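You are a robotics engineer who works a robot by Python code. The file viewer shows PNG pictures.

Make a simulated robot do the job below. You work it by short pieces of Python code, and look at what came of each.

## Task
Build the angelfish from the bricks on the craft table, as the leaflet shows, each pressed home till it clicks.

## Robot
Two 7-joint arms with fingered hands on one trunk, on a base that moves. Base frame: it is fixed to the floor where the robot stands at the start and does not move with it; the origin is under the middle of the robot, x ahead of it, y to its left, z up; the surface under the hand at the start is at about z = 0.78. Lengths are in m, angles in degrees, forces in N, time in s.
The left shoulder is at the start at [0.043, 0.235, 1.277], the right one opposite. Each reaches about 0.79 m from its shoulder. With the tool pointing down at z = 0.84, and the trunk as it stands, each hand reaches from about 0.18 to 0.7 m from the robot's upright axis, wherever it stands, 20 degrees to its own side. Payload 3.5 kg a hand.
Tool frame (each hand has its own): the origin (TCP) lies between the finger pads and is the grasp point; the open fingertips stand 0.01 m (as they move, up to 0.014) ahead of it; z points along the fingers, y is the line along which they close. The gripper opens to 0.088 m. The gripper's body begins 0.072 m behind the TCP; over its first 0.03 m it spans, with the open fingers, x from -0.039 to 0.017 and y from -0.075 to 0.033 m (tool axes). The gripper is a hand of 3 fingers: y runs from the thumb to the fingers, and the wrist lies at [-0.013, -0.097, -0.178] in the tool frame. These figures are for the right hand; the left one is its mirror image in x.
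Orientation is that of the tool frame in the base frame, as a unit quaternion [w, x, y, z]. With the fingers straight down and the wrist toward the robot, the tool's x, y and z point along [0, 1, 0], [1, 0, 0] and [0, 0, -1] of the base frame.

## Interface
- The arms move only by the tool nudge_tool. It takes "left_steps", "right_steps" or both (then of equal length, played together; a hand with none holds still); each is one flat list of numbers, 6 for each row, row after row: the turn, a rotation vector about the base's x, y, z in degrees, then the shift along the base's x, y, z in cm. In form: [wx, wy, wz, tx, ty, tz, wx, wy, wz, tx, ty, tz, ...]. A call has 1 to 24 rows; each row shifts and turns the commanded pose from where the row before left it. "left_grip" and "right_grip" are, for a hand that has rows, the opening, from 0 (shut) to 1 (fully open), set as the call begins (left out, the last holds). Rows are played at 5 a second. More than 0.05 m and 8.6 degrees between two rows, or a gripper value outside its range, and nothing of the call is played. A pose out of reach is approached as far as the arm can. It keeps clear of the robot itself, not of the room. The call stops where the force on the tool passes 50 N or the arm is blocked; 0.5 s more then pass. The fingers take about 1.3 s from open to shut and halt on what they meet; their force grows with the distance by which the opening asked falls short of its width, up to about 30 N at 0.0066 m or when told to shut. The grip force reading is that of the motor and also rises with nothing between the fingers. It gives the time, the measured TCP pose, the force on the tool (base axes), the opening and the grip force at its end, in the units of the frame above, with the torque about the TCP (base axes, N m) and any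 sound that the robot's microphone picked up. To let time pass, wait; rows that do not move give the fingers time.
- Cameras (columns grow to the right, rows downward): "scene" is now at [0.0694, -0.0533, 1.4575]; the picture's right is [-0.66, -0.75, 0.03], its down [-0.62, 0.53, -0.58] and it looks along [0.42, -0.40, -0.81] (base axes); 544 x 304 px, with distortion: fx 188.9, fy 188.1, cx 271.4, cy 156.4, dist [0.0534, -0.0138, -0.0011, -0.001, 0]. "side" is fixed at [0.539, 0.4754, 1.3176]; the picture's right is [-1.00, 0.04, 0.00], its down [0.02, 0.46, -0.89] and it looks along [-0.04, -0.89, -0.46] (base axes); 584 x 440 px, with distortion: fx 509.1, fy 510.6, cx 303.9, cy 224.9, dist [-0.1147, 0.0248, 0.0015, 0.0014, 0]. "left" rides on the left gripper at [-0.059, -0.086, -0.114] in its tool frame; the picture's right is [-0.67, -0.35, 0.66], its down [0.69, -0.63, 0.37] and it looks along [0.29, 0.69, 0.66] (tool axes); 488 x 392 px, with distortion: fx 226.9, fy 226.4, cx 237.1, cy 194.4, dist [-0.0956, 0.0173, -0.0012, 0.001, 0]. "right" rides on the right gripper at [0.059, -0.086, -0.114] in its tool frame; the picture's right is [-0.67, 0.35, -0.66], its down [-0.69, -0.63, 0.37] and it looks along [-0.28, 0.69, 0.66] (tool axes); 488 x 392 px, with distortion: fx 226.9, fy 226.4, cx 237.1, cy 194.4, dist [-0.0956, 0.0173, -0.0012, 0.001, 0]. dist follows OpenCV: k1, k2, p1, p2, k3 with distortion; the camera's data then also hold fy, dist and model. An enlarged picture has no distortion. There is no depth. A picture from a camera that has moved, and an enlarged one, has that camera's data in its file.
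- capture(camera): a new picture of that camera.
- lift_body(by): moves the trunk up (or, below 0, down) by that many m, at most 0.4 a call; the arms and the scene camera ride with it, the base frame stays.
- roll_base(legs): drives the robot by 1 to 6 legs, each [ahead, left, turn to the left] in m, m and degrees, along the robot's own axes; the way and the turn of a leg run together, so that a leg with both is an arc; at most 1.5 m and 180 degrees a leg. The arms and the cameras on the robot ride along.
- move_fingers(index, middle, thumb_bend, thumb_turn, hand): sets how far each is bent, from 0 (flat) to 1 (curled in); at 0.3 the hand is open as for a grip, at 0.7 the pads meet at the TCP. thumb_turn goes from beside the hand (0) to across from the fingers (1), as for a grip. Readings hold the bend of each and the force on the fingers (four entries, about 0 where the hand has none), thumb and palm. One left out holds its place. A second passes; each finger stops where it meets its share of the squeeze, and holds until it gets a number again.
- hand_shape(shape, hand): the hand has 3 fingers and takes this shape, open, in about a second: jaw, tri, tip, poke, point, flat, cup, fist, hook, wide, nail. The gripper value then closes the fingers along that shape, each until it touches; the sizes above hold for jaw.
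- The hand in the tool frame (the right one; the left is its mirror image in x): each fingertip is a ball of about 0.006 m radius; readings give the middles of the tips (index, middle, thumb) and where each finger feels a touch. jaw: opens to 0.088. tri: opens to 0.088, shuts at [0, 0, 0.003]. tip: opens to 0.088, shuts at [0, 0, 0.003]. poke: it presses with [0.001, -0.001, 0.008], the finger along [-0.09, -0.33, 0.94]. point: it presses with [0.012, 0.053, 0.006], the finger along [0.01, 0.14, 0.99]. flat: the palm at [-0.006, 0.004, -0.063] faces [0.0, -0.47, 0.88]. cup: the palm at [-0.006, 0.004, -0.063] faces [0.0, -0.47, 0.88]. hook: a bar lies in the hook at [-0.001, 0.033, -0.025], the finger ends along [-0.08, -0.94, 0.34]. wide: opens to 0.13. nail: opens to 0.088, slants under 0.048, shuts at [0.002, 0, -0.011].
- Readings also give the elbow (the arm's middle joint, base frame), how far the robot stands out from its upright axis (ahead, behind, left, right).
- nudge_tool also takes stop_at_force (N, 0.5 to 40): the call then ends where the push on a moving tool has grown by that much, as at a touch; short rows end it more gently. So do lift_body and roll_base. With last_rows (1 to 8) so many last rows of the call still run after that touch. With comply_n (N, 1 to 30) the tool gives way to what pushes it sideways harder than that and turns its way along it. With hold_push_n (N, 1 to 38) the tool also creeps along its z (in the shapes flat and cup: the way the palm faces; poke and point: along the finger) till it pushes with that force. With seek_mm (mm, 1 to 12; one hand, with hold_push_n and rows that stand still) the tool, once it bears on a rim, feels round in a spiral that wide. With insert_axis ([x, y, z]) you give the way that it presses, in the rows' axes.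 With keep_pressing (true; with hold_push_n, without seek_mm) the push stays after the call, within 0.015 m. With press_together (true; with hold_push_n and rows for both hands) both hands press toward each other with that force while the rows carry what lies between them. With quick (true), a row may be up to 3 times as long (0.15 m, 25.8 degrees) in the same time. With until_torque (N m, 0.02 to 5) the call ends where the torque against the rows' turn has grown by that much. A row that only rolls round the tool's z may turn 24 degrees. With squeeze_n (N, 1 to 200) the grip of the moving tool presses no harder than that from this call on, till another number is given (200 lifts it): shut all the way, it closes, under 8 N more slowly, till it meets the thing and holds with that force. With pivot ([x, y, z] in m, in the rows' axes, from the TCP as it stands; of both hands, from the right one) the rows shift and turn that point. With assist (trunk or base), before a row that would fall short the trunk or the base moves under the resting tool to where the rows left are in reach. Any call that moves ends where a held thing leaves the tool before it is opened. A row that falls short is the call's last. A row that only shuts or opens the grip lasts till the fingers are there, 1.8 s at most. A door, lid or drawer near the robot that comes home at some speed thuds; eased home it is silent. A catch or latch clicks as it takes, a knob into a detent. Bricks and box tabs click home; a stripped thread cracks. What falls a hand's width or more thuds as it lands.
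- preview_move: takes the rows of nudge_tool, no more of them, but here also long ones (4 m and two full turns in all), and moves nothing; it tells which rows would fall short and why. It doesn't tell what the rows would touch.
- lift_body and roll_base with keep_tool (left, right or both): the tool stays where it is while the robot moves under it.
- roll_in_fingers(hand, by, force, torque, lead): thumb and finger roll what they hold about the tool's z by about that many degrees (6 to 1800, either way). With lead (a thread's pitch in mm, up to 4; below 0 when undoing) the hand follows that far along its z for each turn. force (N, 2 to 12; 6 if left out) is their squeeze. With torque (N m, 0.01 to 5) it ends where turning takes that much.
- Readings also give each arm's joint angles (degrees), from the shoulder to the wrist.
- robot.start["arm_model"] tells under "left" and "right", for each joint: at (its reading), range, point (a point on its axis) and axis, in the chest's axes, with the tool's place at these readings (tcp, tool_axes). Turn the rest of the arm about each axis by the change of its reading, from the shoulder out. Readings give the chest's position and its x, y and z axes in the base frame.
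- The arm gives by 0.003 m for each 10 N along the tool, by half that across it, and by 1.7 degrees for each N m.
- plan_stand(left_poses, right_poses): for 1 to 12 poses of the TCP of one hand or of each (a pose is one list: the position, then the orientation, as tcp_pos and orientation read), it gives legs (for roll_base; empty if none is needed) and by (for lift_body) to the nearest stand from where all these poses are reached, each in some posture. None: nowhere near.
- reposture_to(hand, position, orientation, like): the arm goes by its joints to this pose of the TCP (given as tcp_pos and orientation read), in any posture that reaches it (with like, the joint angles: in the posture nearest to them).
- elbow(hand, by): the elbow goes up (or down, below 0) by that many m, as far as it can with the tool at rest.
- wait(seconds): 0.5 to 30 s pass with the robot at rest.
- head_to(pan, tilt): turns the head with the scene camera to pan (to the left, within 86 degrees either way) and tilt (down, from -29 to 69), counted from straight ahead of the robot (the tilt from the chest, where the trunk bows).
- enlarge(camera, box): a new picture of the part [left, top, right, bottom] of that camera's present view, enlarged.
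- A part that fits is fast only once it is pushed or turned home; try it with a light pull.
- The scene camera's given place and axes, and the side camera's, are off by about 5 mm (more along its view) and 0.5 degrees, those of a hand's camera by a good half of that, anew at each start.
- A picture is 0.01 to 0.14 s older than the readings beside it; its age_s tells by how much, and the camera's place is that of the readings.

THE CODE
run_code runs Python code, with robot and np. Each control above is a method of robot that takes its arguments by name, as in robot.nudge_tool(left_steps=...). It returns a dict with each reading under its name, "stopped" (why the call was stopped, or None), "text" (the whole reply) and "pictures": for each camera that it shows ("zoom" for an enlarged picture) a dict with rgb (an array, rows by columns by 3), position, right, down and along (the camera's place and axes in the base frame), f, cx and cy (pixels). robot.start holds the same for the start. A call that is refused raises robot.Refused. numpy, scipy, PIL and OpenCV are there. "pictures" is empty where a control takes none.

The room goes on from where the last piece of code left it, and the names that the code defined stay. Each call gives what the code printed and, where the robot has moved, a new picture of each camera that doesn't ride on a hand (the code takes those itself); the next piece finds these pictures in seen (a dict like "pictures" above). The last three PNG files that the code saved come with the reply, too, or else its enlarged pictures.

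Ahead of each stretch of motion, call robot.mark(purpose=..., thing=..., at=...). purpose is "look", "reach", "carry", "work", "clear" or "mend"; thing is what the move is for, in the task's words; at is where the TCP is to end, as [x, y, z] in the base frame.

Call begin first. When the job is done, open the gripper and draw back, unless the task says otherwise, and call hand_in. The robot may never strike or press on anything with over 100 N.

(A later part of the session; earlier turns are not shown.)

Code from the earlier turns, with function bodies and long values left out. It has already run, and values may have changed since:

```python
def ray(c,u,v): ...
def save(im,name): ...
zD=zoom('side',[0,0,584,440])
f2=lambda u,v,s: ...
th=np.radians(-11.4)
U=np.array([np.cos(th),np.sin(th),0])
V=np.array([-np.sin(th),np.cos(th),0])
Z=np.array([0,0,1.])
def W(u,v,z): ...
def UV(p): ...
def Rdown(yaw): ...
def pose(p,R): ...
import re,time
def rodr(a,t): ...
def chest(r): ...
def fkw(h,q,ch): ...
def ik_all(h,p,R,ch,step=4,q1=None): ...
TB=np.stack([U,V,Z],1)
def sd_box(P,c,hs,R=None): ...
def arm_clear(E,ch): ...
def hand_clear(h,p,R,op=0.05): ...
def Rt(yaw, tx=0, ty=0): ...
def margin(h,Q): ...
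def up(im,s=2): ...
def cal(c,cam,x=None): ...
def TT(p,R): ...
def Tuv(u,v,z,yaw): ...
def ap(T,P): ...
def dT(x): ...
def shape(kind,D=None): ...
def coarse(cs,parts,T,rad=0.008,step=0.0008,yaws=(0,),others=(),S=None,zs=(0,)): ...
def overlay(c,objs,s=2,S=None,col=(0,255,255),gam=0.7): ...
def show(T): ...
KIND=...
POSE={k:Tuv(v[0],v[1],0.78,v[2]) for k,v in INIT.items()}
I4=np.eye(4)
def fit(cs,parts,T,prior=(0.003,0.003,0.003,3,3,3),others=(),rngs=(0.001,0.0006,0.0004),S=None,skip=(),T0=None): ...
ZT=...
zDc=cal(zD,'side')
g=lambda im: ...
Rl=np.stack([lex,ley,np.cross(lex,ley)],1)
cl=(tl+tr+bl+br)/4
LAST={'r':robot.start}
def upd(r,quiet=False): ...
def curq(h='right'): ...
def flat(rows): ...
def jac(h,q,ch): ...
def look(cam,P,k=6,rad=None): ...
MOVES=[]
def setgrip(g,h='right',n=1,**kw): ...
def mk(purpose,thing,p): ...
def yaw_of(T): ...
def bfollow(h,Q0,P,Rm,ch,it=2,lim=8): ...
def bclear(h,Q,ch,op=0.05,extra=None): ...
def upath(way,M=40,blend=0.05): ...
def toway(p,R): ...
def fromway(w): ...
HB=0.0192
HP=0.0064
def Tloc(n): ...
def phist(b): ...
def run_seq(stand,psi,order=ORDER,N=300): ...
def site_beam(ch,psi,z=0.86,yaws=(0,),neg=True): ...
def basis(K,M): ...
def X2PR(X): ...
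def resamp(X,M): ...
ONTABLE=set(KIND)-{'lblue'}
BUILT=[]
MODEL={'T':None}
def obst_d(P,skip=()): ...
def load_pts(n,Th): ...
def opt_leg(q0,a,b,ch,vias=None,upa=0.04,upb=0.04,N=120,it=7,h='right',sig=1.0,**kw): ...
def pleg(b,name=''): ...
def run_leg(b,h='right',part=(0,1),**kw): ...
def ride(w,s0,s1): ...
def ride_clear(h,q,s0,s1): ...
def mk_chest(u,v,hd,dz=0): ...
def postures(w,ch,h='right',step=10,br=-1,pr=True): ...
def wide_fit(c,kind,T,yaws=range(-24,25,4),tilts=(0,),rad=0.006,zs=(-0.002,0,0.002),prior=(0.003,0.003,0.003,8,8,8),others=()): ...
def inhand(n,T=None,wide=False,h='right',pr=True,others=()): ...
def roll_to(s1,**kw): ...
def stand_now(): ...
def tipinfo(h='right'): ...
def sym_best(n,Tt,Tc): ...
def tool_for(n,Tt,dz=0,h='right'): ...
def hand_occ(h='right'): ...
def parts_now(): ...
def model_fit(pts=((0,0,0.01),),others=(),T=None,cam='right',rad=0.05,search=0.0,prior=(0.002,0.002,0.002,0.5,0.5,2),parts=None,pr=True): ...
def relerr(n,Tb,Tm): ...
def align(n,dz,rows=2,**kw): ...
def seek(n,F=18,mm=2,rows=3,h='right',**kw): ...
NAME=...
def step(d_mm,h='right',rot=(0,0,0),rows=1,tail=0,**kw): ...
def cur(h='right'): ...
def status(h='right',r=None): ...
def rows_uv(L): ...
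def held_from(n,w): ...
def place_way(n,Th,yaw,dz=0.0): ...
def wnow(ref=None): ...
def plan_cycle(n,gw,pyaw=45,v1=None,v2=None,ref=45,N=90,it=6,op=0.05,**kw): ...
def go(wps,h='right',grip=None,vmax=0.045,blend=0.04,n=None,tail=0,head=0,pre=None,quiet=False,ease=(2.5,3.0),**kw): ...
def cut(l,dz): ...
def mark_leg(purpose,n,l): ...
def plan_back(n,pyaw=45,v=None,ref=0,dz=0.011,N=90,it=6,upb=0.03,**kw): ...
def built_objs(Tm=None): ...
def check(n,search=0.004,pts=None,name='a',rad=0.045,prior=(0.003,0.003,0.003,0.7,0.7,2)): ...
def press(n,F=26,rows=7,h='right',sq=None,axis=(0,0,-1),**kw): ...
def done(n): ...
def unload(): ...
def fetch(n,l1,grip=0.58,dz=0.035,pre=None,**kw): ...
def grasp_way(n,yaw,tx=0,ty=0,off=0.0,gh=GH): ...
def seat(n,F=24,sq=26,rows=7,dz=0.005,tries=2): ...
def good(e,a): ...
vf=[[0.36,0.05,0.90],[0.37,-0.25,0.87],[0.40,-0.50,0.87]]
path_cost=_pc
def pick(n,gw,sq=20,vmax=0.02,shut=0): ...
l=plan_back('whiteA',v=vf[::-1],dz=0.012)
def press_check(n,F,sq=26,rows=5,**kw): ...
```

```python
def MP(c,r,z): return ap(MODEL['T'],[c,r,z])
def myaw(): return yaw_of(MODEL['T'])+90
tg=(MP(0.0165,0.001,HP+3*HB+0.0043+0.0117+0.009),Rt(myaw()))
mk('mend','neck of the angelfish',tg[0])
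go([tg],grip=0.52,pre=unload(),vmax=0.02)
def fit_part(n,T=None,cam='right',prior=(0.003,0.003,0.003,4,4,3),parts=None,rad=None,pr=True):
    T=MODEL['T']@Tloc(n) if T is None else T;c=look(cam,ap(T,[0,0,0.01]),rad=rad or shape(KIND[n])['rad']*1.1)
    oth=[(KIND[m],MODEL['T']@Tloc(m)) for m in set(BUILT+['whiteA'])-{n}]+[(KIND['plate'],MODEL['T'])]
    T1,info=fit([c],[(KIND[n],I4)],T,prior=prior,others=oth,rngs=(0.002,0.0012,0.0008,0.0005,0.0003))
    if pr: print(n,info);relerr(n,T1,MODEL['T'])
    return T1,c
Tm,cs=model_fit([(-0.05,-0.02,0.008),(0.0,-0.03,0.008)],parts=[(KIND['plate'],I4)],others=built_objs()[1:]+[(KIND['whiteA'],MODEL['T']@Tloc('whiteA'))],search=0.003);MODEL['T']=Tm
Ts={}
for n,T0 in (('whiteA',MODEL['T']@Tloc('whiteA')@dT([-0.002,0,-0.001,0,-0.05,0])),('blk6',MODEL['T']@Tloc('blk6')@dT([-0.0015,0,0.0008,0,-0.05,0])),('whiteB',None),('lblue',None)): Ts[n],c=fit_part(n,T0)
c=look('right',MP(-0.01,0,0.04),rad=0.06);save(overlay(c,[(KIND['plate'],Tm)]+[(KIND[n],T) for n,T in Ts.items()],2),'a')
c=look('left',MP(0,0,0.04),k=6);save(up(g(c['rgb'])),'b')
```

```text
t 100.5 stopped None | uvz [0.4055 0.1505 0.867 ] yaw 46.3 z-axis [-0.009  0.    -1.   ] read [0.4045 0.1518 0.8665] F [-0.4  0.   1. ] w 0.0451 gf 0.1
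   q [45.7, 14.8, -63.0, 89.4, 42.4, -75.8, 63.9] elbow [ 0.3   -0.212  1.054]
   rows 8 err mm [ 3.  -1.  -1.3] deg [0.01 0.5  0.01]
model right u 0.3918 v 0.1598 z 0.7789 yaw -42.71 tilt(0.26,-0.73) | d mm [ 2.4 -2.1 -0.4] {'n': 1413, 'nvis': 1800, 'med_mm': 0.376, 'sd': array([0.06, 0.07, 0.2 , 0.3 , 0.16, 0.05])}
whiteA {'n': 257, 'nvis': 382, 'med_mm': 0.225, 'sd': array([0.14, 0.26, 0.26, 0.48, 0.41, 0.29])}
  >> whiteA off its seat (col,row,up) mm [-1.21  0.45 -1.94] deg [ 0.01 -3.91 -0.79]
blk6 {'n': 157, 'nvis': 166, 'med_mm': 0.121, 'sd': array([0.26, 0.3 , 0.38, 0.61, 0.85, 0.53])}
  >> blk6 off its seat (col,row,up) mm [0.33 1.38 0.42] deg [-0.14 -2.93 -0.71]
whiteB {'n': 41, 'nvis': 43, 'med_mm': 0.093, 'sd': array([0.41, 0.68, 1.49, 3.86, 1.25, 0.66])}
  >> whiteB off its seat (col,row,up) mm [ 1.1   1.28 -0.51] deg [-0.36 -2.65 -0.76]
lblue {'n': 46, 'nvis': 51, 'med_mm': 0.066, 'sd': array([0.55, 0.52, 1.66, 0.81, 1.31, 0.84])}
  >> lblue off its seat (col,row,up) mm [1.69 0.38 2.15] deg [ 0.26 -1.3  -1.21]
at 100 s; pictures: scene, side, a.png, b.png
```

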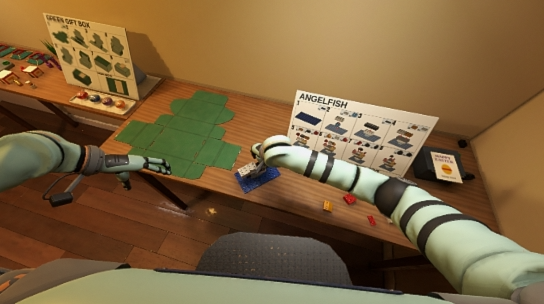

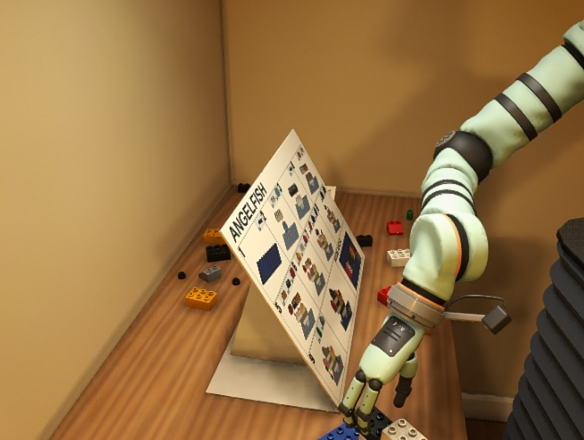

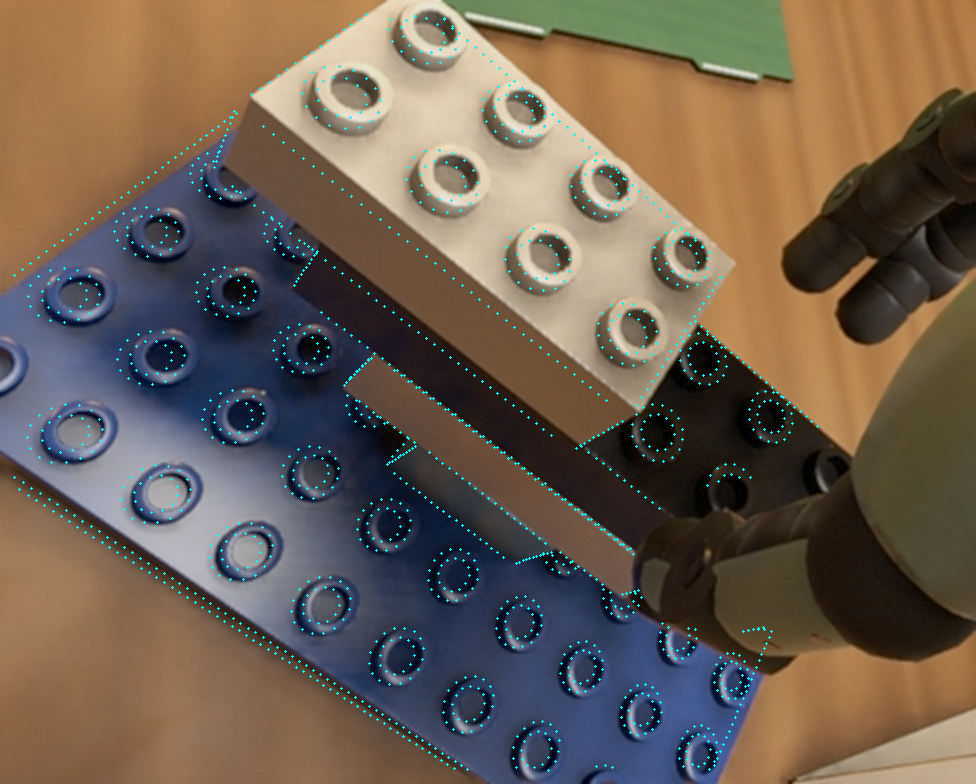

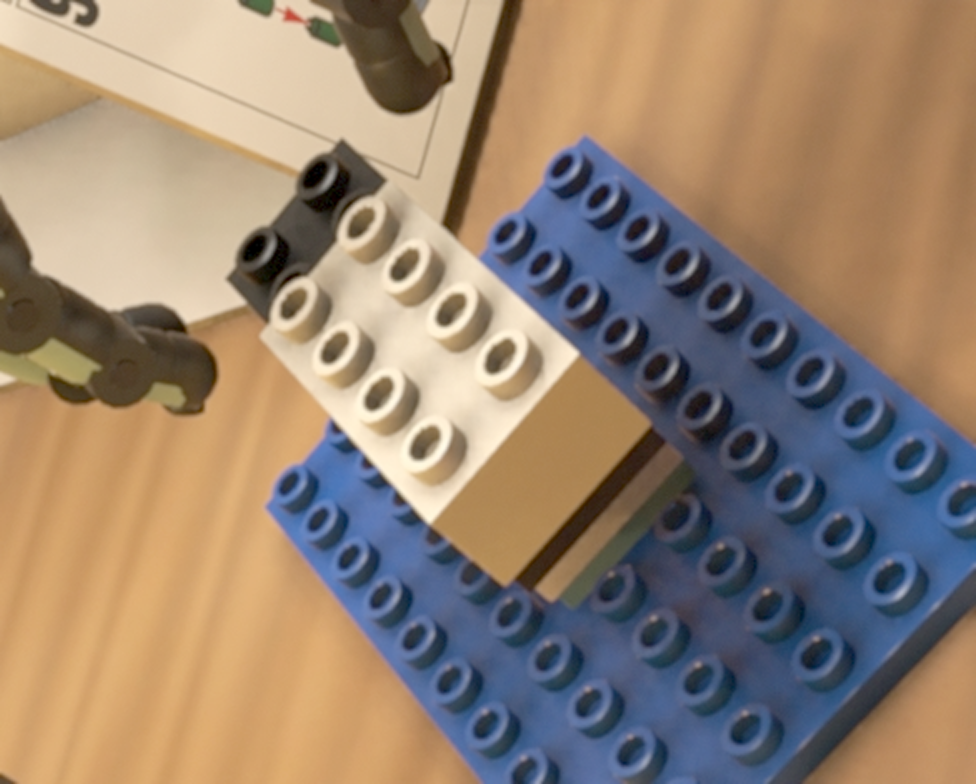

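```python
def model_fit(pts=((0,0,0.01),),others=(),T=None,cam='right',rad=0.05,search=0.0,prior=(0.003,0.003,0.003,0.7,0.7,2),parts=None,pr=True):
    T=MODEL['T'] if T is None else T;parts=parts or parts_now();cs=[look(cam,ap(T,p),rad=rad) for p in pts];T0=T;best=None
    for sr,yaws,zs in ((search,(-1,0,1),(0,)),(0.0072,(-4,-2,0,2,4),(-0.002,0,0.002))):
        T=T0
        if sr: T,s=coarse(cs[:1],parts,T,rad=sr,step=0.0009,yaws=yaws,others=others,zs=zs)
        T,info=fit(cs,parts,T,prior=prior,others=others,rngs=(0.0014,0.0009,0.0006,0.0004))
        q=info['n']/info['nvis']-info['med_mm']
        if best is None or q>best[0]: best=(q,T,info)
        if info['n']>0.88*info['nvis'] and info['med_mm']<0.19: break
    _,T,info=best
    if pr: print('model',cam,show(T),'| d mm',(UV(T[:3,3]-T0[:3,3])*1000).round(1),info)
    return T,cs
Tm,cs=model_fit([(-0.05,-0.02,0.008),(0.0,-0.03,0.008)],T=Tuv(0.391,0.161,0.779,-43.7),parts=[(KIND['plate'],I4)],others=built_objs()[1:]+[(KIND['whiteA'],MODEL['T']@Tloc('whiteA'))],search=0.003);MODEL['T']=Tm
for n,T0 in (('whiteA',MODEL['T']@Tloc('whiteA')@dT([-0.002,0,-0.001,0,-0.05,0])),('blk6',MODEL['T']@Tloc('blk6')@dT([-0.0015,0,0.0008,0,-0.05,0])),('whiteB',None),('lblue',None)): Ts[n],c=fit_part(n,T0)
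def inmodel(h='right'):
    p=ap(np.linalg.inv(MODEL['T']),cur(h)[0]);print('TCP in model mm',(p*1000).round(1));return p
inmodel()
c=look('right',MP(-0.01,0,0.04),rad=0.06);save(overlay(c,[(KIND['plate'],Tm)]+[(KIND[n],T) for n,T in Ts.items()],2),'a')
```

```text
model right u 0.3934 v 0.1597 z 0.7768 yaw -43.85 tilt(-0.13,-0.42) | d mm [ 2.4 -1.3 -2.2] {'n': 1654, 'nvis': 1793, 'med_mm': 0.269, 'sd': array([0.04, 0.06, 0.17, 0.3 , 0.13, 0.04])}
whiteA {'n': 227, 'nvis': 384, 'med_mm': 0.21, 'sd': array([0.17, 0.33, 0.33, 0.51, 0.48, 0.32])}
  >> whiteA off its seat (col,row,up) mm [-2.14 -0.01 -0.46] deg [ 0.99 -3.25  0.47]
blk6 {'n': 179, 'nvis': 184, 'med_mm': 0.116, 'sd': array([0.25, 0.28, 0.39, 0.53, 0.76, 0.42])}
  >> blk6 off its seat (col,row,up) mm [-0.48  0.32  2.72] deg [-0.05 -2.88  0.13]
whiteB {'n': 57, 'nvis': 59, 'med_mm': 0.119, 'sd': array([0.38, 0.67, 1.46, 3.86, 1.17, 0.63])}
  >> whiteB off its seat (col,row,up) mm [0.11 0.58 0.93] deg [ 0.02 -2.12  0.1 ]
lblue {'n': 57, 'nvis': 63, 'med_mm': 0.055, 'sd': array([0.49, 0.49, 1.46, 0.62, 1.06, 0.57])}
  >> lblue off its seat (col,row,up) mm [ 0.86 -0.12  2.74] deg [-0.1  -0.5  -0.41]
TCP in model mm [14.8  2.4 90.2]
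at 100 s; pictures: a.png
```

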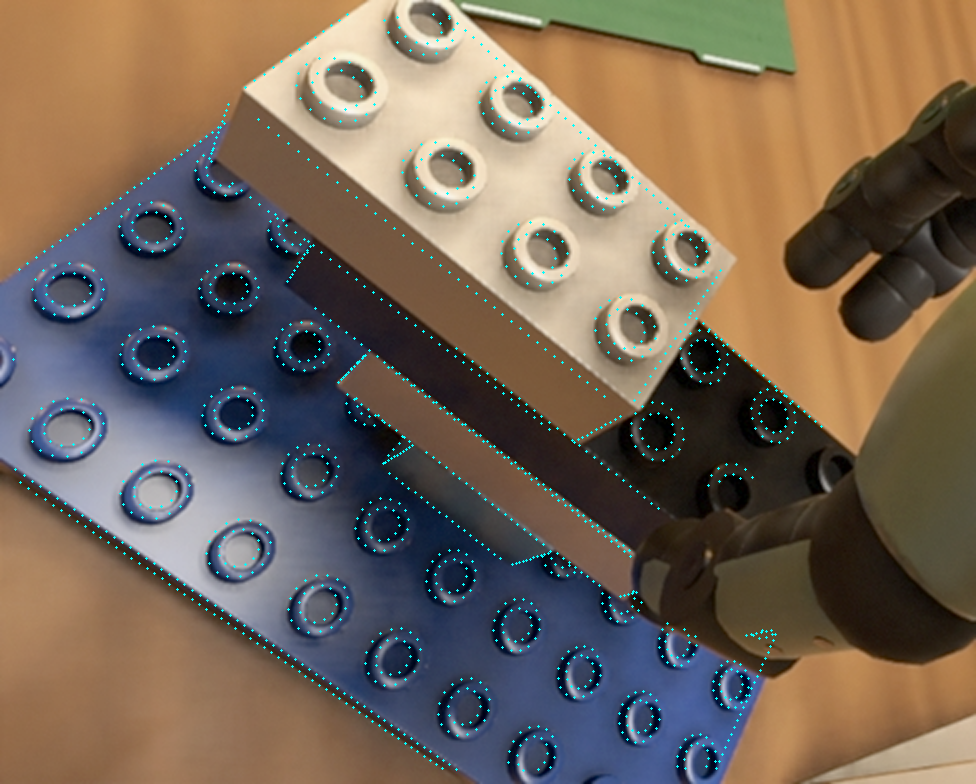

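```python
oth=[(KIND[n],T) for n,T in Ts.items()]
res=[]
for dz in (-0.001,0.002,0.004):
    T0=TT([0,0,dz],np.eye(3))@Tuv(0.391,0.161,0.778,-43.7);T,s=coarse([c],[(KIND['plate'],I4)],T0,rad=0.005,step=0.0007,yaws=(-1,0,1),others=oth)
    T,info=fit([c]+cs,[(KIND['plate'],I4)],T,prior=(0.005,0.005,0.005,3,3,3),others=oth,rngs=(0.002,0.0015,0.001,0.001,0.0006,0.0004));print(show(T),info);res.append((info['med_mm'],T))
Tm=min(res,key=lambda x:x[0])[1]
T2,info=wide_fit(c,KIND['whiteA'],Ts['whiteA'],yaws=(-2,0,2),rad=0.004);MODEL['T']=Tm;relerr('whiteA',T2,Tm);print(info)
save(overlay(c,[(KIND['plate'],Tm),(KIND['whiteA'],T2)],2),'a');inmodel()
```

```text
u 0.3933 v 0.1596 z 0.7766 yaw -43.22 tilt(-0.96,-1.23) {'n': 2427, 'nvis': 2650, 'med_mm': 0.338, 'sd': array([0.03, 0.06, 0.15, 0.28, 0.11, 0.04])}
u 0.3934 v 0.1589 z 0.7793 yaw -43.80 tilt(0.54,0.09) {'n': 2445, 'nvis': 2606, 'med_mm': 0.115, 'sd': array([0.03, 0.05, 0.12, 0.22, 0.09, 0.03])}
u 0.3934 v 0.1589 z 0.7793 yaw -43.80 tilt(0.54,0.09) {'n': 2444, 'nvis': 2606, 'med_mm': 0.114, 'sd': array([0.03, 0.05, 0.12, 0.22, 0.09, 0.03])}
  >> whiteA off its seat (col,row,up) mm [-2.3  -0.34 -0.69] deg [ 1.   -3.22  0.2 ]
{'n': 371, 'nvis': 379, 'med_mm': 0.072, 'sd': array([0.12, 0.17, 0.2 , 0.28, 0.35, 0.23])}
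TCP in model mm [14.   1.7 87.8]
at 100 s; pictures: a.png
```

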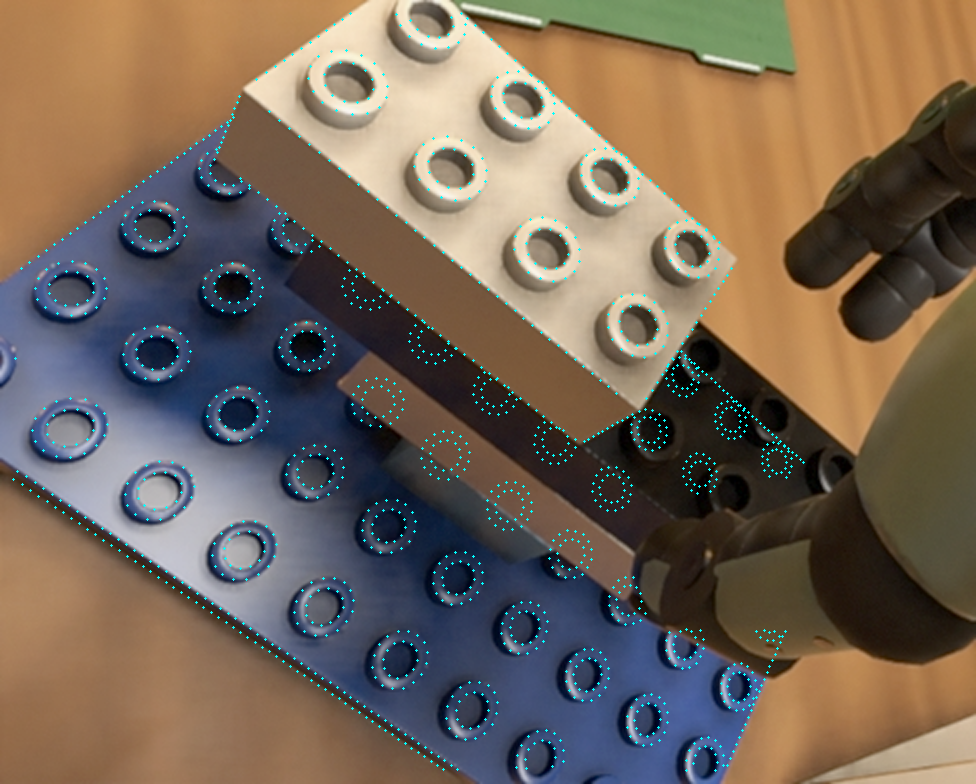

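```python
def model_fit(pts=((0,0,0.01),),others=(),T=None,cam='right',rad=0.05,search=0.003,prior=(0.003,0.003,0.003,0.8,0.8,2),parts=None,pr=True):
    T=MODEL['T'] if T is None else T;parts=parts or parts_now();cs=[look(cam,ap(T,p),rad=rad) for p in pts];T0=T;best=None
    Tz=Tuv(*UV(T0[:3,3])[:2],ZT,yaw_of(T0))
    for Ts_,sr,yaws in ((Tz,max(search,0.003),(0,)),(TT([0,0,0.002],np.eye(3))@Tz,0.006,(-1.5,0,1.5)),(TT([0,0,-0.002],np.eye(3))@Tz,0.006,(-1.5,0,1.5)),(Tz,0.0075,(-6,-4,-2,2,4,6))):
        T,s=coarse(cs[:1],parts,Ts_,rad=sr,step=0.0008,yaws=yaws,others=others)
        T,info=fit(cs,parts,T,prior=prior,others=others,rngs=(0.0018,0.0012,0.0008,0.0006,0.0004))
        q=info['n']/info['nvis']-info['med_mm']
        if best is None or q>best[0]: best=(q,T,info)
        if info['n']>0.88*info['nvis'] and info['med_mm']<0.17: break
    _,T,info=best
    if pr: print('model',cam,show(T),'| d mm',(UV(T[:3,3]-T0[:3,3])*1000).round(1),info)
    return T,cs
def mrow(c=0,r=0,z=0): return np.r_[0,0,0,MODEL['T'][:3,:3]@np.array([c,r,z])/10]
mk('mend','neck of the angelfish',MP(0.016,0,0.079))
r=upd(robot.nudge_tool(right_steps=flat([mrow(2,-1.5,0)]+[np.zeros(6)]*11),right_grip=0,squeeze_n=20,hold_push_n=17,insert_axis=[0,0,-1]));status('right',r);tipinfo();print(LAST['r']['right_ft_torque'],LAST['r'].get('right_touch'))
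done('whiteA');Tm,cs=model_fit([(-0.05,-0.02,0.008),(-0.01,-0.02,0.05)]);MODEL['T']=Tm;inmodel()
for n in ('whiteA','blk6','whiteB'): T,c=fit_part(n)
save(overlay(cs[1],built_objs(),2),'a')
```

```text
t 103.4 stopped None | uvz [0.4063 0.1486 0.8548] yaw 46.3 z-axis [-0.006 -0.    -1.   ] read [0.407  0.149  0.8543] F [-1.7  1.   8. ] w 0.0001 gf 6.4
   q [45.0, 14.7, -63.6, 87.7, 40.9, -73.4, 62.9] elbow [ 0.293 -0.213  1.048]
   >> heard: click, click
   t 103.4 tips [[0.0041, -0.0022, 0.0009], [-0.0092, -0.0001, 0.0019], [-0.0017, -0.002, 0.0005]] ff [0.1, 0.1, 0.0, 0.0, 0.1, 0.1] w 0.0001 gf 6.4
[-0.03, -0.04, 0.01] [[0.0042, 0.0145, 0.0031], [-0.0104, 0.0151, 0.0027], [-0.0006, -0.0166, 0.0018]]
model right u 0.3935 v 0.1588 z 0.7789 yaw -43.82 tilt(0.56,0.34) | d mm [ 0.  -0.1 -0.4] {'n': 2757, 'nvis': 3093, 'med_mm': 0.166, 'sd': array([0.03, 0.03, 0.09, 0.05, 0.04, 0.03])}
TCP in model mm [16.1  0.6 75.9]
whiteA {'n': 387, 'nvis': 392, 'med_mm': 0.079, 'sd': array([0.1 , 0.17, 0.16, 0.25, 0.28, 0.22])}
  >> whiteA off its seat (col,row,up) mm [ 1.16 -0.49  1.29] deg [1.11 1.29 0.36]
blk6 {'n': 141, 'nvis': 151, 'med_mm': 0.085, 'sd': array([0.24, 0.3 , 0.49, 0.61, 0.69, 0.36])}
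  >> blk6 off its seat (col,row,up) mm [ 0.81  0.35 -0.25] deg [1.   1.23 0.1 ]
whiteB {'n': 105, 'nvis': 105, 'med_mm': 0.067, 'sd': array([0.36, 0.39, 0.95, 0.54, 1.07, 0.54])}
  >> whiteB off its seat (col,row,up) mm [ 0.3  -0.45  1.16] deg [-0.12 -1.67 -1.  ]
at 103 s; pictures: scene, side, a.png
```

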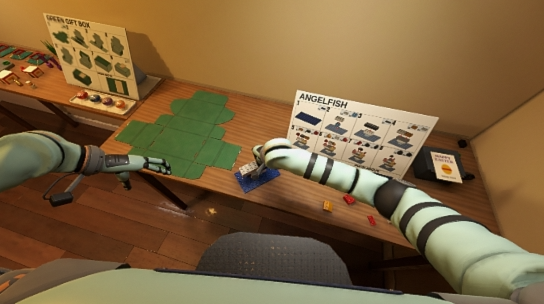

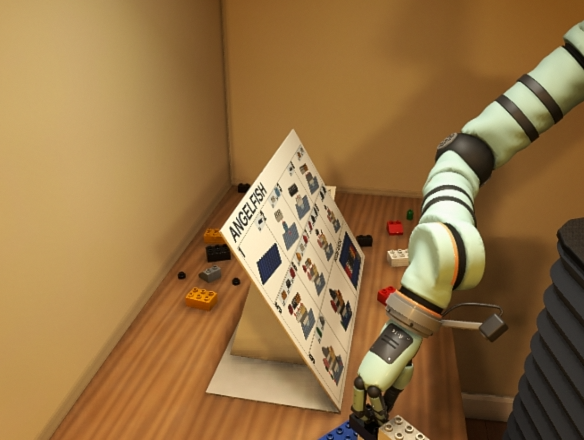

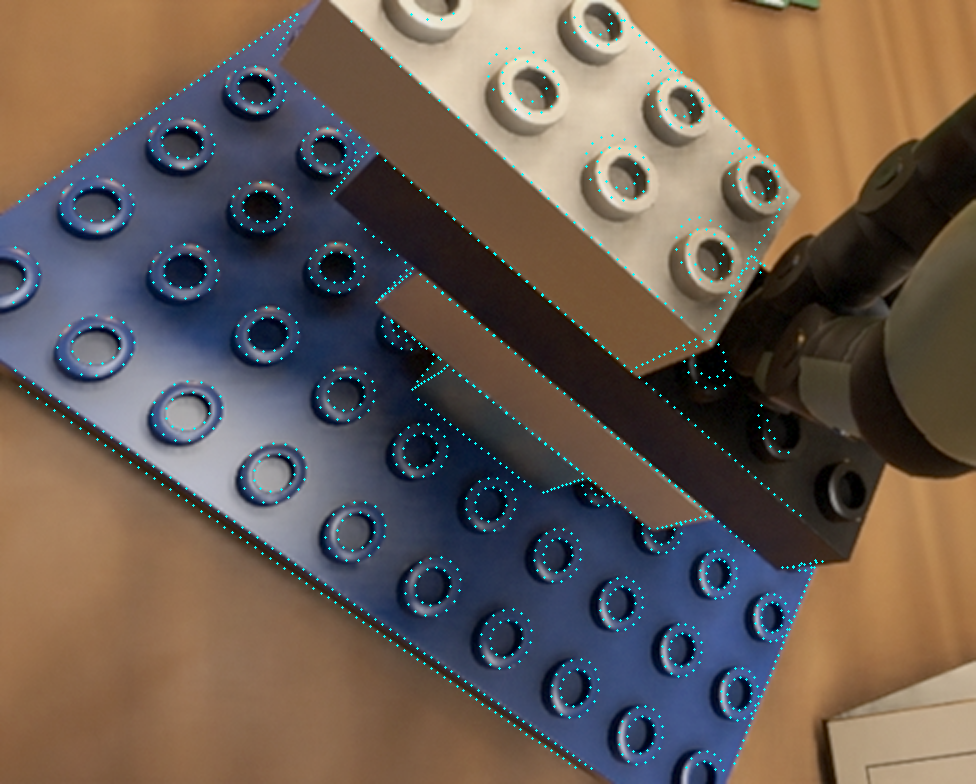

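```python
def ps0(**k):
    r=robot.plan_stand(**k);return r['legs'],r['by']
for p,y in (([-1.2,0.2,1.2],170),([-1.0,0.8,1.2],140),([-1.2,-0.2,1.2],180)):
    print(p,ps0(right_poses=[pose(p,Rdown(y))]),ps0(left_poses=[pose(p,Rdown(y))]))
def mk_chest(u,v,hd,dz=0):
    f=np.clip(-dz/0.12,0,2);Rz=rodr(Z,np.radians(hd)+th);return W(u,v,0)+Rz@np.array([-0.0188+0.032*f**1.5,-0.0028,1.2605+dz]),Rz@rodr([0,1,0],0.0396+0.113*f**1.5)
def scan(n,ch,yaws,tls,off=0,minq4=25):
    out=[]
    for y in yaws:
        for tx,ty in tls:
            w=grasp_way(n,y,tx,ty,off=off);hc=hand_clear('right',*fromway(w));hc=min(hc[:9].min()+0.015,hc[9:].min());Q,E=ik_all('right',*fromway(w),ch,step=4)
            if not len(Q): continue
            c,s=arm_clear(E,ch);m=margin('right',Q);ok=(m>12)&(s>0.02)&(Q[:,3]>minq4)
            if ok.any():
                k=np.where(ok,c+0.0001*np.minimum(m,30),-1).argmax();out.append((round(min(c[k],hc)*1000),y,tx,ty,round(c[k]*1000),round(hc*1000),Q[k].round().astype(int).tolist()))
    return sorted(out,key=lambda x:-x[0]+0.25*(abs(x[3])+1.5*abs(x[2])))
tls=[(tx,ty) for tx in (-12,-6,0,6,12) for ty in (-20,-15,-10,-5,0,5,10,15,20)]
for S in ((0.055,-0.19,60,0),(0.07,-0.15,70,-0.06),(0.075,-0.22,70,-0.1)):
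    print(S)
    for n,ys in (('orA',(80,-100)),('blk3',(114,-66)),('orB',(96,-84))):
        for y in ys:
            for o in scan(n,mk_chest(*S),(y,),tls)[:2]: print('  ',n,o)
```

```text
[-1.2, 0.2, 1.2] ([[-0.675, 0.3, 0.0]], 0.1) ([[-0.75, 0.15, 0.0]], 0.1)
[-1.0, 0.8, 1.2] ([[-0.6, 0.675, 0.0]], 0.1) ([[-0.6, 0.225, 0.0]], 0.0)
[-1.2, -0.2, 1.2] ([[-0.675, 0.15, 0.0]], 0.1) ([[-0.6, 0.15, 0.0], [0.0, 0.0, 90.0]], 0.0)
(0.055, -0.19, 60, 0)
   orA (17, 80, 6, 10, 21, 17, [31, 71, -72, 51, -38, 44, 95])
   orA (18, 80, 12, 10, 18, 23, [31, 69, -66, 50, -56, 49, 107])
   orA (14, -100, 12, 5, 14, 21, [63, 60, -118, 55, -89, 71, -34])
   orA (10, -100, 12, 0, 21, 10, [63, 58, -121, 49, -81, 73, -45])
   blk3 (40, 114, 12, -15, 40, 53, [43, 82, -122, 60, 23, 45, 4])
   blk3 (32, 114, 6, -15, 32, 44, [-1, 76, -42, 54, -38, 53, 32])
   blk3 (33, -66, 12, 0, 33, 33, [59, 78, -129, 71, 107, -41, 147])
   blk3 (29, -66, 6, -5, 31, 29, [59, 74, -128, 67, 111, -52, 147])
   orB (36, 96, 12, -15, 36, 37, [-13, 53, 21, 52, 108, -69, -84])
   orB (33, 96, 6, -15, 33, 36, [-13, 57, 14, 46, 124, -68, -93])
   orB (19, -84, 6, 15, 23, 19, [55, 79, -132, 71, -107, 40, -18])
   orB (16, -84, 0, 15, 16, 21, [51, 78, -124, 70, -116, 52, -21])
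(0.07, -0.15, 70, -0.06)
   orA (17, 80, 6, 10, 21, 17, [-25, 85, -15, 76, -44, 41, 101])
   orA (18, 80, 12, 10, 18, 23, [-21, 86, -18, 76, -56, 43, 112])
   orA (21, -100, 0, 10, 21, 22, [63, 85, -115, 83, -108, 81, -20])
   orA (19, -100, 6, 5, 33, 19, [67, 88, -122, 84, -98, 71, -24])
   blk3 (40, 114, 12, -15, 40, 53, [-33, 99, -45, 75, 17, 46, 0])
   blk3 (41, 114, 12, -20, 41, 43, [23, 101, -116, 78, 43, 55, -26])
   blk3 (33, -66, 0, -5, 33, 35, [47, 100, -117, 90, -116, 54, -48])
   blk3 (33, -66, 6, 0, 33, 38, [43, 103, -115, 92, -116, 43, -41])
   orB (36, 96, 12, -15, 36, 37, [-33, 95, -53, 65, 28, 51, 5])
   orB (33, 96, 6, -15, 33, 36, [-33, 44, 53, 59, 117, -87, -84])
   orB (21, -84, 0, 15, 26, 21, [35, 101, -115, 89, -123, 42, -9])
   orB (24, -84, 12, 20, 24, 30, [31, 104, -116, 91, -133, 24, 14])
(0.075, -0.22, 70, -0.1)
   orA (17, 80, 6, 10, 21, 17, [-21, 93, -15, 84, -45, 36, 115])
   orA (18, 80, 12, 10, 18, 23, [-17, 90, -13, 83, -65, 44, 128])
   orA (22, -100, 0, 10, 22, 22, [67, 86, -104, 85, -115, 96, -24])
   orA (19, -100, 6, 5, 33, 19, [75, 89, -116, 86, -103, 84, -25])
   blk3 (43, 114, 12, -20, 44, 43, [-5, 112, -74, 92, 41, 42, -16])
   blk3 (40, 114, 12, -15, 40, 53, [-33, 111, -44, 88, 31, 42, -3])
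   blk3 (33, -66, 0, -5, 33, 35, [63, 105, -118, 97, -121, 69, -51])
   blk3 (32, -66, 6, 0, 32, 38, [59, 109, -116, 100, -120, 58, -45])
   orB (36, 96, 12, -15, 36, 37, [-33, 42, 53, 82, 106, -88, -63])
   orB (33, 96, 6, -15, 33, 36, [-33, 41, 54, 78, 113, -87, -68])
   orB (21, -84, 0, 15, 26, 21, [31, 109, -95, 99, -127, 58, -16])
   orB (24, -84, 12, 20, 24, 30, [-33, 114, -40, 101, -124, 35, 4])
at 103 s; pictures: scene, side
```

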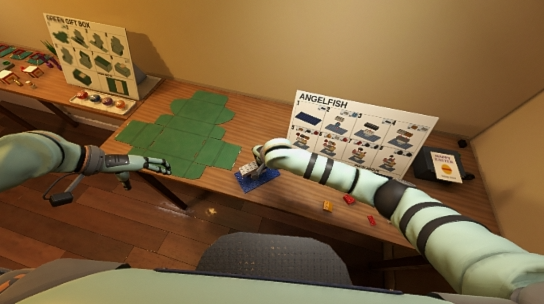

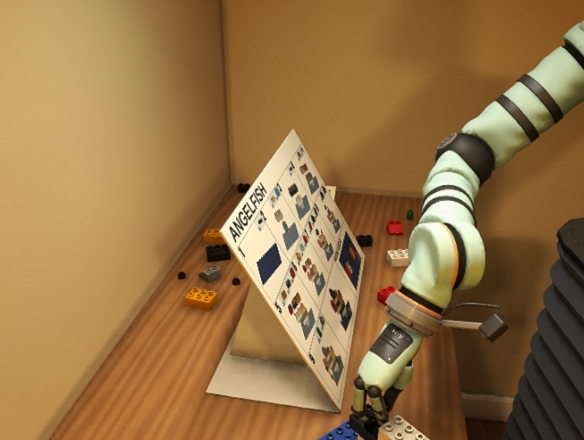

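```python
def onv(c,u,v,vv):
    d=ray(c,u,v);return UV(c['position']+d*(vv-c['position']@V)/(d@V))
print([onv(zDc,*f2(u,v,2),-0.010).round(3) for u,v in [(473,700),(495,630),(513,563)]])
c=look('left',W(0.58,0.0,0.88),k=2.2);save(up(g(c['rgb'])),'a')
print([onv(cal(zD,'side'),*f2(499,612,2),-0.131)])
```

```text
[array([ 0.633, -0.01 ,  0.78 ]), array([ 0.611, -0.01 ,  0.854]), array([ 0.594, -0.01 ,  0.918])]
[array([ 0.6428, -0.131 ,  0.7793])]
at 103 s; pictures: a.png
```

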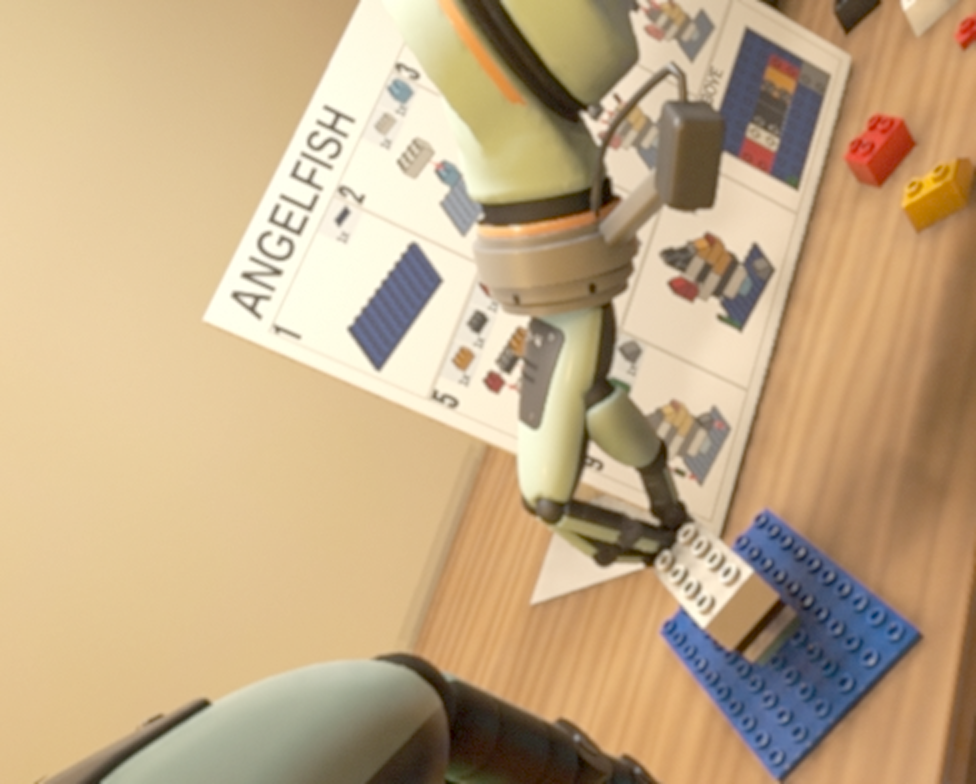

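```python
def env_d(P,parts=False):
    Q=P@TB
    wd=np.maximum(sd_box(Q,np.array([0.578,-0.131,0.885]),np.array([0.055,0.122,0.105])),(Q[...,0]-0.633+0.283*(Q[...,2]-0.78))*0.962)
    wd=np.maximum(wd,-((P-cl)@Rl[:,2])*np.sign(Rl[:,2]@U))
    D=dict(back=0.826-Q[...,0],side=Q[...,1]+0.685,leaf=sd_box(P,cl,np.array([0.211,0.152,0.003]),Rl),wedge=wd,
      box=sd_box(Q,np.array([0.608,-0.490,0.815]),np.array([0.056,0.060,0.036])),
      card=sd_box(Q,np.array([0.582,-0.492,0.854]),np.array([0.06,0.04,0.003])))
    if parts: return D
    return np.min(list(D.values()),0)
def keep_sim(q,s0,s1,h='right',n=14):
    p,R,_,_=fkw(h,q,mk_chest(*s0));worst=[]
    for t in np.linspace(0,1,n)[1:]:
        ch=mk_chest(*(np.array(s0)*(1-t)+np.array(s1)*t));Q,E=bfollow(h,[q],p[None,None],R[None,None],ch,it=3);q=Q[0,0];worst.append([x[0] for x in bclear(h,q[None],ch)])
    return q,(np.min(worst,0)*[1000,1000,1000,1]).round()
def leg_to(q,w,b,ch,N=1):
    P,Rm,_=upath([w,b],12);Q,E=bfollow('right',[q],P[None],Rm[None],ch);return Q[0,-1]
w0=wnow(45);w1=w0+[0,0,0.06,0,0,0];q1=leg_to(curq(),w0,w1,chest(LAST['r']));Fn=stand_now();print(q1.round(),Fn)
vc=[[0.52,0.17,0.99],[0.69,0.12,1.02],[0.72,-0.06,0.95]]
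t0=time.time();PLN={}
for S in ((0.055,-0.17,58,0),(0.06,-0.12,62,-0.06)):
    qk,worst=keep_sim(q1,Fn,S);print(S,'keep',qk.round(),worst);ch=mk_chest(*S)
    for tx,ty in ((0,5),(6,8)):
        gw=grasp_way('orA',80,tx,ty,off=0.004,gh=0.018);l1=opt_leg(qk,w1,gw,ch,vias=vc,upa=0,upb=0.06,skip=('orA',),N=100,it=8,endm=0.01);pleg(l1,'  there %d %d'%(tx,ty))
        Th=held_from('orA',gw);l2=opt_leg(l1['Q'][-1],gw,place_way('orA',Th,45,0.006),ch,vias=vc[::-1],upa=0.06,upb=0.035,skip=('orA',),load=load_pts('orA',Th),N=100,it=6,op=0.03,endm=0.01);pleg(l2,'  back ');PLN[S,tx,ty]=(l1,l2)
print(time.time()-t0)
```

```text
[ 48.  17. -60.  96.  49. -84.  66.] [-0.0006 -0.0006 11.4555 -0.0027]
(0.055, -0.17, 58, 0) keep [  32.   29.  -44.  109.   45. -111.  102.] [ 49. 123. 141.  35.]
  there 0 5 cost 3.90 arm/hand/self/joint/err/viol/len [-35  28 154  35   1   0  69] qend [  6  56 -10  58 115 -57 -46]
  back  cost 3.93 arm/hand/self/joint/err/viol/len [-35  27 157  36   1   0  70] qend [ 33  36 -53 104  40 -92 105]
  there 6 8 cost 3.11 arm/hand/self/joint/err/viol/len [-13  30 154  35   3   0  83] qend [ 15  63 -32  54 127 -54 -44]
  back  cost 2.81 arm/hand/self/joint/err/viol/len [-13  30 190  36   1   0  68] qend [ 47  44 -69 103  51 -81 113]
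(0.06, -0.12, 62, -0.06) keep [  26.   36.  -34.  131.   62. -135.  116.] [ -7. 123. 124.  13.]
  there 0 5 cost 5.17 arm/hand/self/joint/err/viol/len [-39  27 123  13   3   0  76] qend [-18  66   5  76 124 -55 -44]
  back  cost 4.62 arm/hand/self/joint/err/viol/len [-39  31 130  13   2   0  77] qend [  45   58  -66  129   53 -102  130]
  there 6 8 cost 5.30 arm/hand/self/joint/err/viol/len [-42  30 123  13   2   0  73] qend [-13  64   7  74 117 -66 -32]
  back  cost 4.67 arm/hand/self/joint/err/viol/len [-42  30 149  14   2   0  78] qend [ 41  59 -60 127  58 -96 124]
42.0854434967041
at 103 s; pictures: none, as the robot has not moved
```

```python
def elbow_sim(q,ch,by,h='right'):
    q=np.array(q,float);p0,R0,P,_=fkw(h,q,ch);z0=P[3,2];prev=None
    for k in range(400):
        p,R,J,P=jac(h,q,ch);n=np.linalg.svd(J)[2][-1];dzn=(fkw(h,q+n*0.1,ch)[2][3,2]-P[3,2])*np.sign(by)
        n=n*np.sign(dzn)
        if prev is not None and n@prev<0: break
        prev=n;q2=q+n*1.0;q2=bfollow(h,[q2],p0[None,None],R0[None,None],ch,it=1,lim=1)[0][0,0]
        if margin(h,q2[None])[0]<2: break
        q=q2
        if abs(fkw(h,q,ch)[2][3,2]-z0)>=abs(by): break
    return q
t0=time.time()
for S in ((0.055,-0.17,58,0),(0.055,-0.12,58,0)):
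  ch=mk_chest(*S);qk,worst=keep_sim(q1,Fn,S)
  for by in (0.15,0.24):
    qe=elbow_sim(qk,ch,by);print(S,by,qe.round(),UV(fkw('right',qe,ch)[2][3]).round(3))
    for tx,ty in ((0,5),(5,6)):
        gw=grasp_way('orA',80,tx,ty,off=0.004,gh=0.018);l1=opt_leg(qe,w1,gw,ch,vias=vc,upa=0,upb=0.06,skip=('orA',),N=100,it=7,endm=0.01);pleg(l1,'  there %d %d'%(tx,ty))
        PLN[S,by,tx,ty]=l1
print(time.time()-t0)
```

```text
(0.055, -0.17, 58, 0) 0.15 [ 66.  46. -86. 110.  58. -92. 130.] [ 0.534 -0.128  1.19 ]
  there 0 5 cost 2.47 arm/hand/self/joint/err/viol/len [ -2  32 180  14   1   0  66] qend [ 17  70 -49  59 150 -39 -64]
  there 5 6 cost 1.96 arm/hand/self/joint/err/viol/len [ 10  31 180  14   1   0  65] qend [ 24  72 -59  58 150 -40 -58]
(0.055, -0.17, 58, 0) 0.24 [  89.   42. -114.  109.   59.  -76.  144.] [ 0.514 -0.074  1.28 ]
  there 0 5 cost 0.98 arm/hand/self/joint/err/viol/len [ 30  26 180  19   1   0  69] qend [  54   72 -122   59   31   39   50]
  there 5 6 cost 2.00 arm/hand/self/joint/err/viol/len [ 10  30 180  14   1   0  67] qend [ 24  72 -59  58 150 -40 -58]
(0.055, -0.12, 58, 0) 0.15 [ 61.  52. -86. 120.  55. -97. 134.] [ 0.549 -0.115  1.186]
  there 0 5 cost 2.79 arm/hand/self/joint/err/viol/len [ -8  27 142  14   2   0  67] qend [  7  71 -38  59 150 -43 -67]
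  there 5 6 cost 2.19 arm/hand/self/joint/err/viol/len [  5  32 142  14   1   0  67] qend [ 13  73 -48  59 150 -43 -62]
(0.055, -0.12, 58, 0) 0.24 [  86.   48. -114.  120.   55.  -82.  150.] [ 0.534 -0.054  1.275]
  there 0 5 cost 0.99 arm/hand/self/joint/err/viol/len [ 30  26 142  17   1   0  68] qend [  50   76 -123   60   32   44   44]
  there 5 6 cost 2.31 arm/hand/self/joint/err/viol/len [  6  27 142  13   2   0  71] qend [ 14  74 -50  59 151 -43 -62]
41.96799993515015
at 103 s; pictures: none, as the robot has not moved
```

```python
S=(0.055,-0.17,58,0);ch=mk_chest(*S);l1=PLN[S,0.24,0,5]
Xr,_=resamp(l1['X'][None],46);c_,hc_,_,_=bclear('right',l1['Q'],ch)
for i in range(0,46,3): print(i,Xr[0,i].round(3),l1['Q'][i].round().astype(int),round(c_[i]*1000),round(hc_[i]*1000))
qk,_=keep_sim(q1,Fn,S)
for by in (0.18,0.21,0.24,0.27,0.30):
    qe=elbow_sim(qk,ch,by);cost,Q,info=path_cost('right',[qe],l1['X'][None],ch,skip=('orA',));print(by,qe.round(),info.round(),Q[0,-1].round())
# how well the model matched the real moves so far
for h,q0_,P,Rs,ch_,q1_,ch1 in MOVES:
    if len(P)>6:
        Q,E=bfollow(h,[q0_],P[None],Rs.as_matrix()[None],ch_,it=3);print(len(P),(q1_-Q[0,-1]).round(1),'elbow z',round(fkw(h,q1_,ch_)[2][3,2],3),round(fkw(h,Q[0,-1],ch_)[2][3,2],3))
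```

```text
0 [ 0.406  0.149  0.915 46.321  0.231  0.229] [  88   42 -114  110   59  -76  144] 175 123
3 [ 0.429  0.152  0.935 48.517 -0.134  0.754] [  90   47 -114  110   57  -71  138] 172 121
6 [ 0.458  0.155  0.957 50.894 -0.657  1.274] [  93   52 -114  110   56  -64  130] 156 113
9 [ 0.493  0.158  0.98  53.154 -1.411  1.676] [  95   58 -115  109   56  -56  120] 133 97
12 [ 0.536  0.158  1.    54.905 -2.464  1.835] [  97   63 -116  105   57  -48  109] 112 73
15 [ 0.585  0.153  1.011 55.577 -3.86   1.609] [  97   66 -118  100   58  -40   99] 93 48
18 [ 0.637  0.14   1.011 54.746 -5.489  1.025] [  96   69 -120   94   58  -32   92] 76 26
21 [ 0.685  0.114  1.001 52.871 -6.938  0.578] [  93   72 -120   89   55  -26   88] 65 39
24 [ 0.723  0.074  0.989 51.471 -7.61   1.084] [  89   77 -121   87   51  -19   86] 65 29
27 [ 0.744  0.025  0.974 51.752 -7.303  2.392] [  86   82 -122   86   47  -10   82] 69 27
30 [ 0.751 -0.025  0.954 54.769 -6.136  3.823] [  83   85 -126   84   43    1   77] 67 27
33 [ 0.746 -0.067  0.926 61.244 -4.345  4.686] [  78   86 -128   81   37   14   71] 54 28
36 [ 0.735 -0.097  0.895 69.04  -2.456  4.977] [  72   85 -128   77   32   24   64] 48 37
39 [ 0.723 -0.118  0.863 76.014 -0.85   5.003] [  66   82 -127   72   29   32   57] 45 51
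42 [ 0.717 -0.128  0.828 79.44  -0.067  5.   ] [  59   77 -125   66   29   36   52] 44 42
45 [ 0.717 -0.129  0.797 79.734  0.     5.   ] [  54   72 -122   59   31   39   50] 30 33
0.18 [ 74.  46. -95. 110.  58. -87. 135.] [[ -1.  26. 180.  12.  21.   0.  69.]] [ 18.  71. -51.  59. 152. -38. -65.]
0.21 [  81.   44. -105.  110.   59.  -82.  139.] [[ 31.  26. 180.   6.   2.   0.  69.]] [  60.   69. -136.   59.   43.   44.   43.]
0.24 [  89.   42. -114.  109.   59.  -76.  144.] [[ 30.  26. 180.  19.   1.   0.  69.]] [  54.   72. -122.   59.   31.   39.   50.]
0.27 [  96.   38. -123.  109.   58.  -69.  150.] [[ 27.  26. 180.  13.   1.   0.  69.]] [  47.   74. -109.   59.   17.   36.   58.]
0.3 [ 104.   31. -134.  109.   56.  -60.  158.] [[ 23.  26. 180.   2.   1.   0.  69.]] [ 41.  75. -97.  59.   5.  34.  66.]
7 [-0.   0.1 -0.   0.5 -0.3  0.   0.6] elbow z 1.04 1.039
22 [ 0.9 -0.  -0.9  0.1  0.5 -0.8  1.5] elbow z 1.013 1.01
22 [-2.5  0.9  1.8  3.8 -3.1  0.1  3.9] elbow z 1.128 1.125
22 [-2.3 -0.5  1.6  1.  -1.8 -0.2 -2. ] elbow z 1.01 1.017
10 [ 0.7  0.8 -0.8  0.1  0.7 -0.4  1.1] elbow z 0.97 0.968
9 [ 3.9  2.8 -4.9  1.1  2.7  0.2  5.8] elbow z 1.027 1.014
20 [-0.6  0.1  0.4  0.6 -0.3 -0.3 -0.4] elbow z 1.232 1.231
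21 [-0.3 -0.1  0.2  0.4 -0.3 -0.3  0.1] elbow z 1.05 1.051
7 [-0.5 -0.5  0.7  0.1  0.1 -0.8 -0.4] elbow z 1.053 1.055
at 103 s; pictures: none, as the robot has not moved
```

```python
t0=time.time()
gw=l1['X'][-1];Th=held_from('orA',gw);l2=opt_leg(l1['Q'][-1],gw,place_way('orA',Th,45,0.006),ch,vias=list(l1['C'][1:4][::-1]),upa=0.06,upb=0.035,skip=('orA',),load=load_pts('orA',Th),N=100,it=6,op=0.03,endm=0.01);pleg(l2,'back orA')
qs,ws=l2['Q'][-1],l2['X'][-1]
vo=lambda v:[[0.50,0.10,1.03],[0.66,(v+0.1)/2,1.11],[0.745,v,1.0]]
for n,y,tx,ty,off in (('blk3',114,5,-12,0),('blk3',-66,0,-5,0),('orB',96,4,-15,0.008)):
    gw=grasp_way(n,y,tx,ty,off=off,gh=0.018)
    for nm,vv in (('over',vo(gw[1])),('round',[[0.54,0.16,1.0],[0.73,0.06,1.0],[0.745,gw[1]+0.06,0.95]])):
        la=opt_leg(qs,ws,gw,ch,vias=vv,upa=0.04,upb=0.06,skip=(n,'orA'),N=90,it=7,endm=0.01);pleg(la,'%s %d %s'%(n,y,nm));PLN[n,y,nm]=la
print(time.time()-t0)
```

```text
back orA cost 1.01 arm/hand/self/joint/err/viol/len [ 30  26 171  20   1   0  73] qend [  80   42 -113  105   47  -70  146]
blk3 114 over cost 4.34 arm/hand/self/joint/err/viol/len [ 21  35 171   0  24   0  86] qend [   1   71  -32   46  159  -65 -111]
blk3 114 round cost 2.75 arm/hand/self/joint/err/viol/len [ 21  25 171   1   2   0  85] qend [   1   72  -34   46  161  -64 -112]
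blk3 -66 over cost 1.52 arm/hand/self/joint/err/viol/len [ 20  31 171  15   1   0  83] qend [  60   71 -129   66  107  -57  154]
blk3 -66 round cost 1.50 arm/hand/self/joint/err/viol/len [ 20  25 171  16   1   0  82] qend [  58   72 -126   66  106  -59  154]
orB 96 over cost 13.67 arm/hand/self/joint/err/viol/len [ 82  25 171   0 192   0  86] qend [ 105  134 -147   91  164  -39 -109]
orB 96 round cost 1.08 arm/hand/self/joint/err/viol/len [ 41  26 171  21   1   0  93] qend [  25   79 -111   44   30   61    6]
31.8410165309906
at 103 s; pictures: none, as the robot has not moved
```

```python
p,R=cur();mk('clear','angelfish',p+[0,0,0.06])
go([(p+[0,0,0.06],R)],vmax=0.03)
Tm,cs=model_fit([(-0.04,-0.02,0.008),(-0.01,-0.01,0.05)]);MODEL['T']=Tm
for n in ('whiteA','blk6'): T,c=fit_part(n)
save(overlay(cs[1],built_objs(),2),'a')
mk('reach',NAME['orA'],cur()[0])
roll_to(S,keep_tool='right');print('pred',keep_sim(q1,Fn,S)[0].round());status('left')
```

```text
t 104.8 stopped None | uvz [0.4051 0.1479 0.912 ] yaw 46.3 z-axis [-0.007 -0.002 -1.   ] read [0.4057 0.1483 0.911 ] F [-0.3  0.1  0.4] w 0.0001 gf 13.7
   q [47.5, 16.2, -59.3, 95.9, 48.4, -84.7, 66.2] elbow [ 0.309 -0.214  1.06 ]
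   >> heard: pop
   rows 4 err mm [-1.2 -0.7 -2.8] deg [-0.09  0.09 -0.01]
model right u 0.3932 v 0.1592 z 0.7797 yaw -43.57 tilt(1.00,-0.71) | d mm [-0.3  0.4  0.8] {'n': 3236, 'nvis': 3414, 'med_mm': 0.169, 'sd': array([0.03, 0.03, 0.09, 0.03, 0.03, 0.03])}
whiteA {'n': 393, 'nvis': 402, 'med_mm': 0.069, 'sd': array([0.13, 0.18, 0.25, 0.29, 0.37, 0.2 ])}
  >> whiteA off its seat (col,row,up) mm [-0.04 -0.1   0.6 ] deg [0.57 0.21 0.1 ]
blk6 {'n': 286, 'nvis': 313, 'med_mm': 0.108, 'sd': array([0.21, 0.27, 0.42, 0.46, 0.5 , 0.22])}
  >> blk6 off its seat (col,row,up) mm [-0.08  0.46 -0.3 ] deg [ 0.87  0.4  -0.04]
leg [-0.0525, -0.1756, 46.55] stand [ 0.0502 -0.1706 57.3857 -0.0031]
t 112.4 stopped None | uvz [0.406  0.1453 0.9105] yaw 46.0 z-axis [-0.006 -0.006 -1.   ] read [0.406  0.1435 0.911 ] F [ 0.1 -0.4  0. ] w 0.0001 gf 19.6
   q [32.3, 29.0, -43.6, 108.6, 45.2, -111.1, 101.4] elbow [ 0.456 -0.194  1.038]
pred [  32.   29.  -44.  109.   45. -111.  102.]
t 112.4 stopped None | uvz [-0.0909  0.2539  0.9802] yaw 1.0 z-axis [-0.003  0.003 -1.   ] read [-0.0909  0.2539  0.9802] F [0.5 0.5 0.3] w 0.0876 gf 0.0
   q [-27.8, 82.3, 10.2, 126.1, 113.3, -55.1, -26.3] elbow [-0.413  0.098  1.225]
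at 112 s; pictures: scene, side, a.png
```

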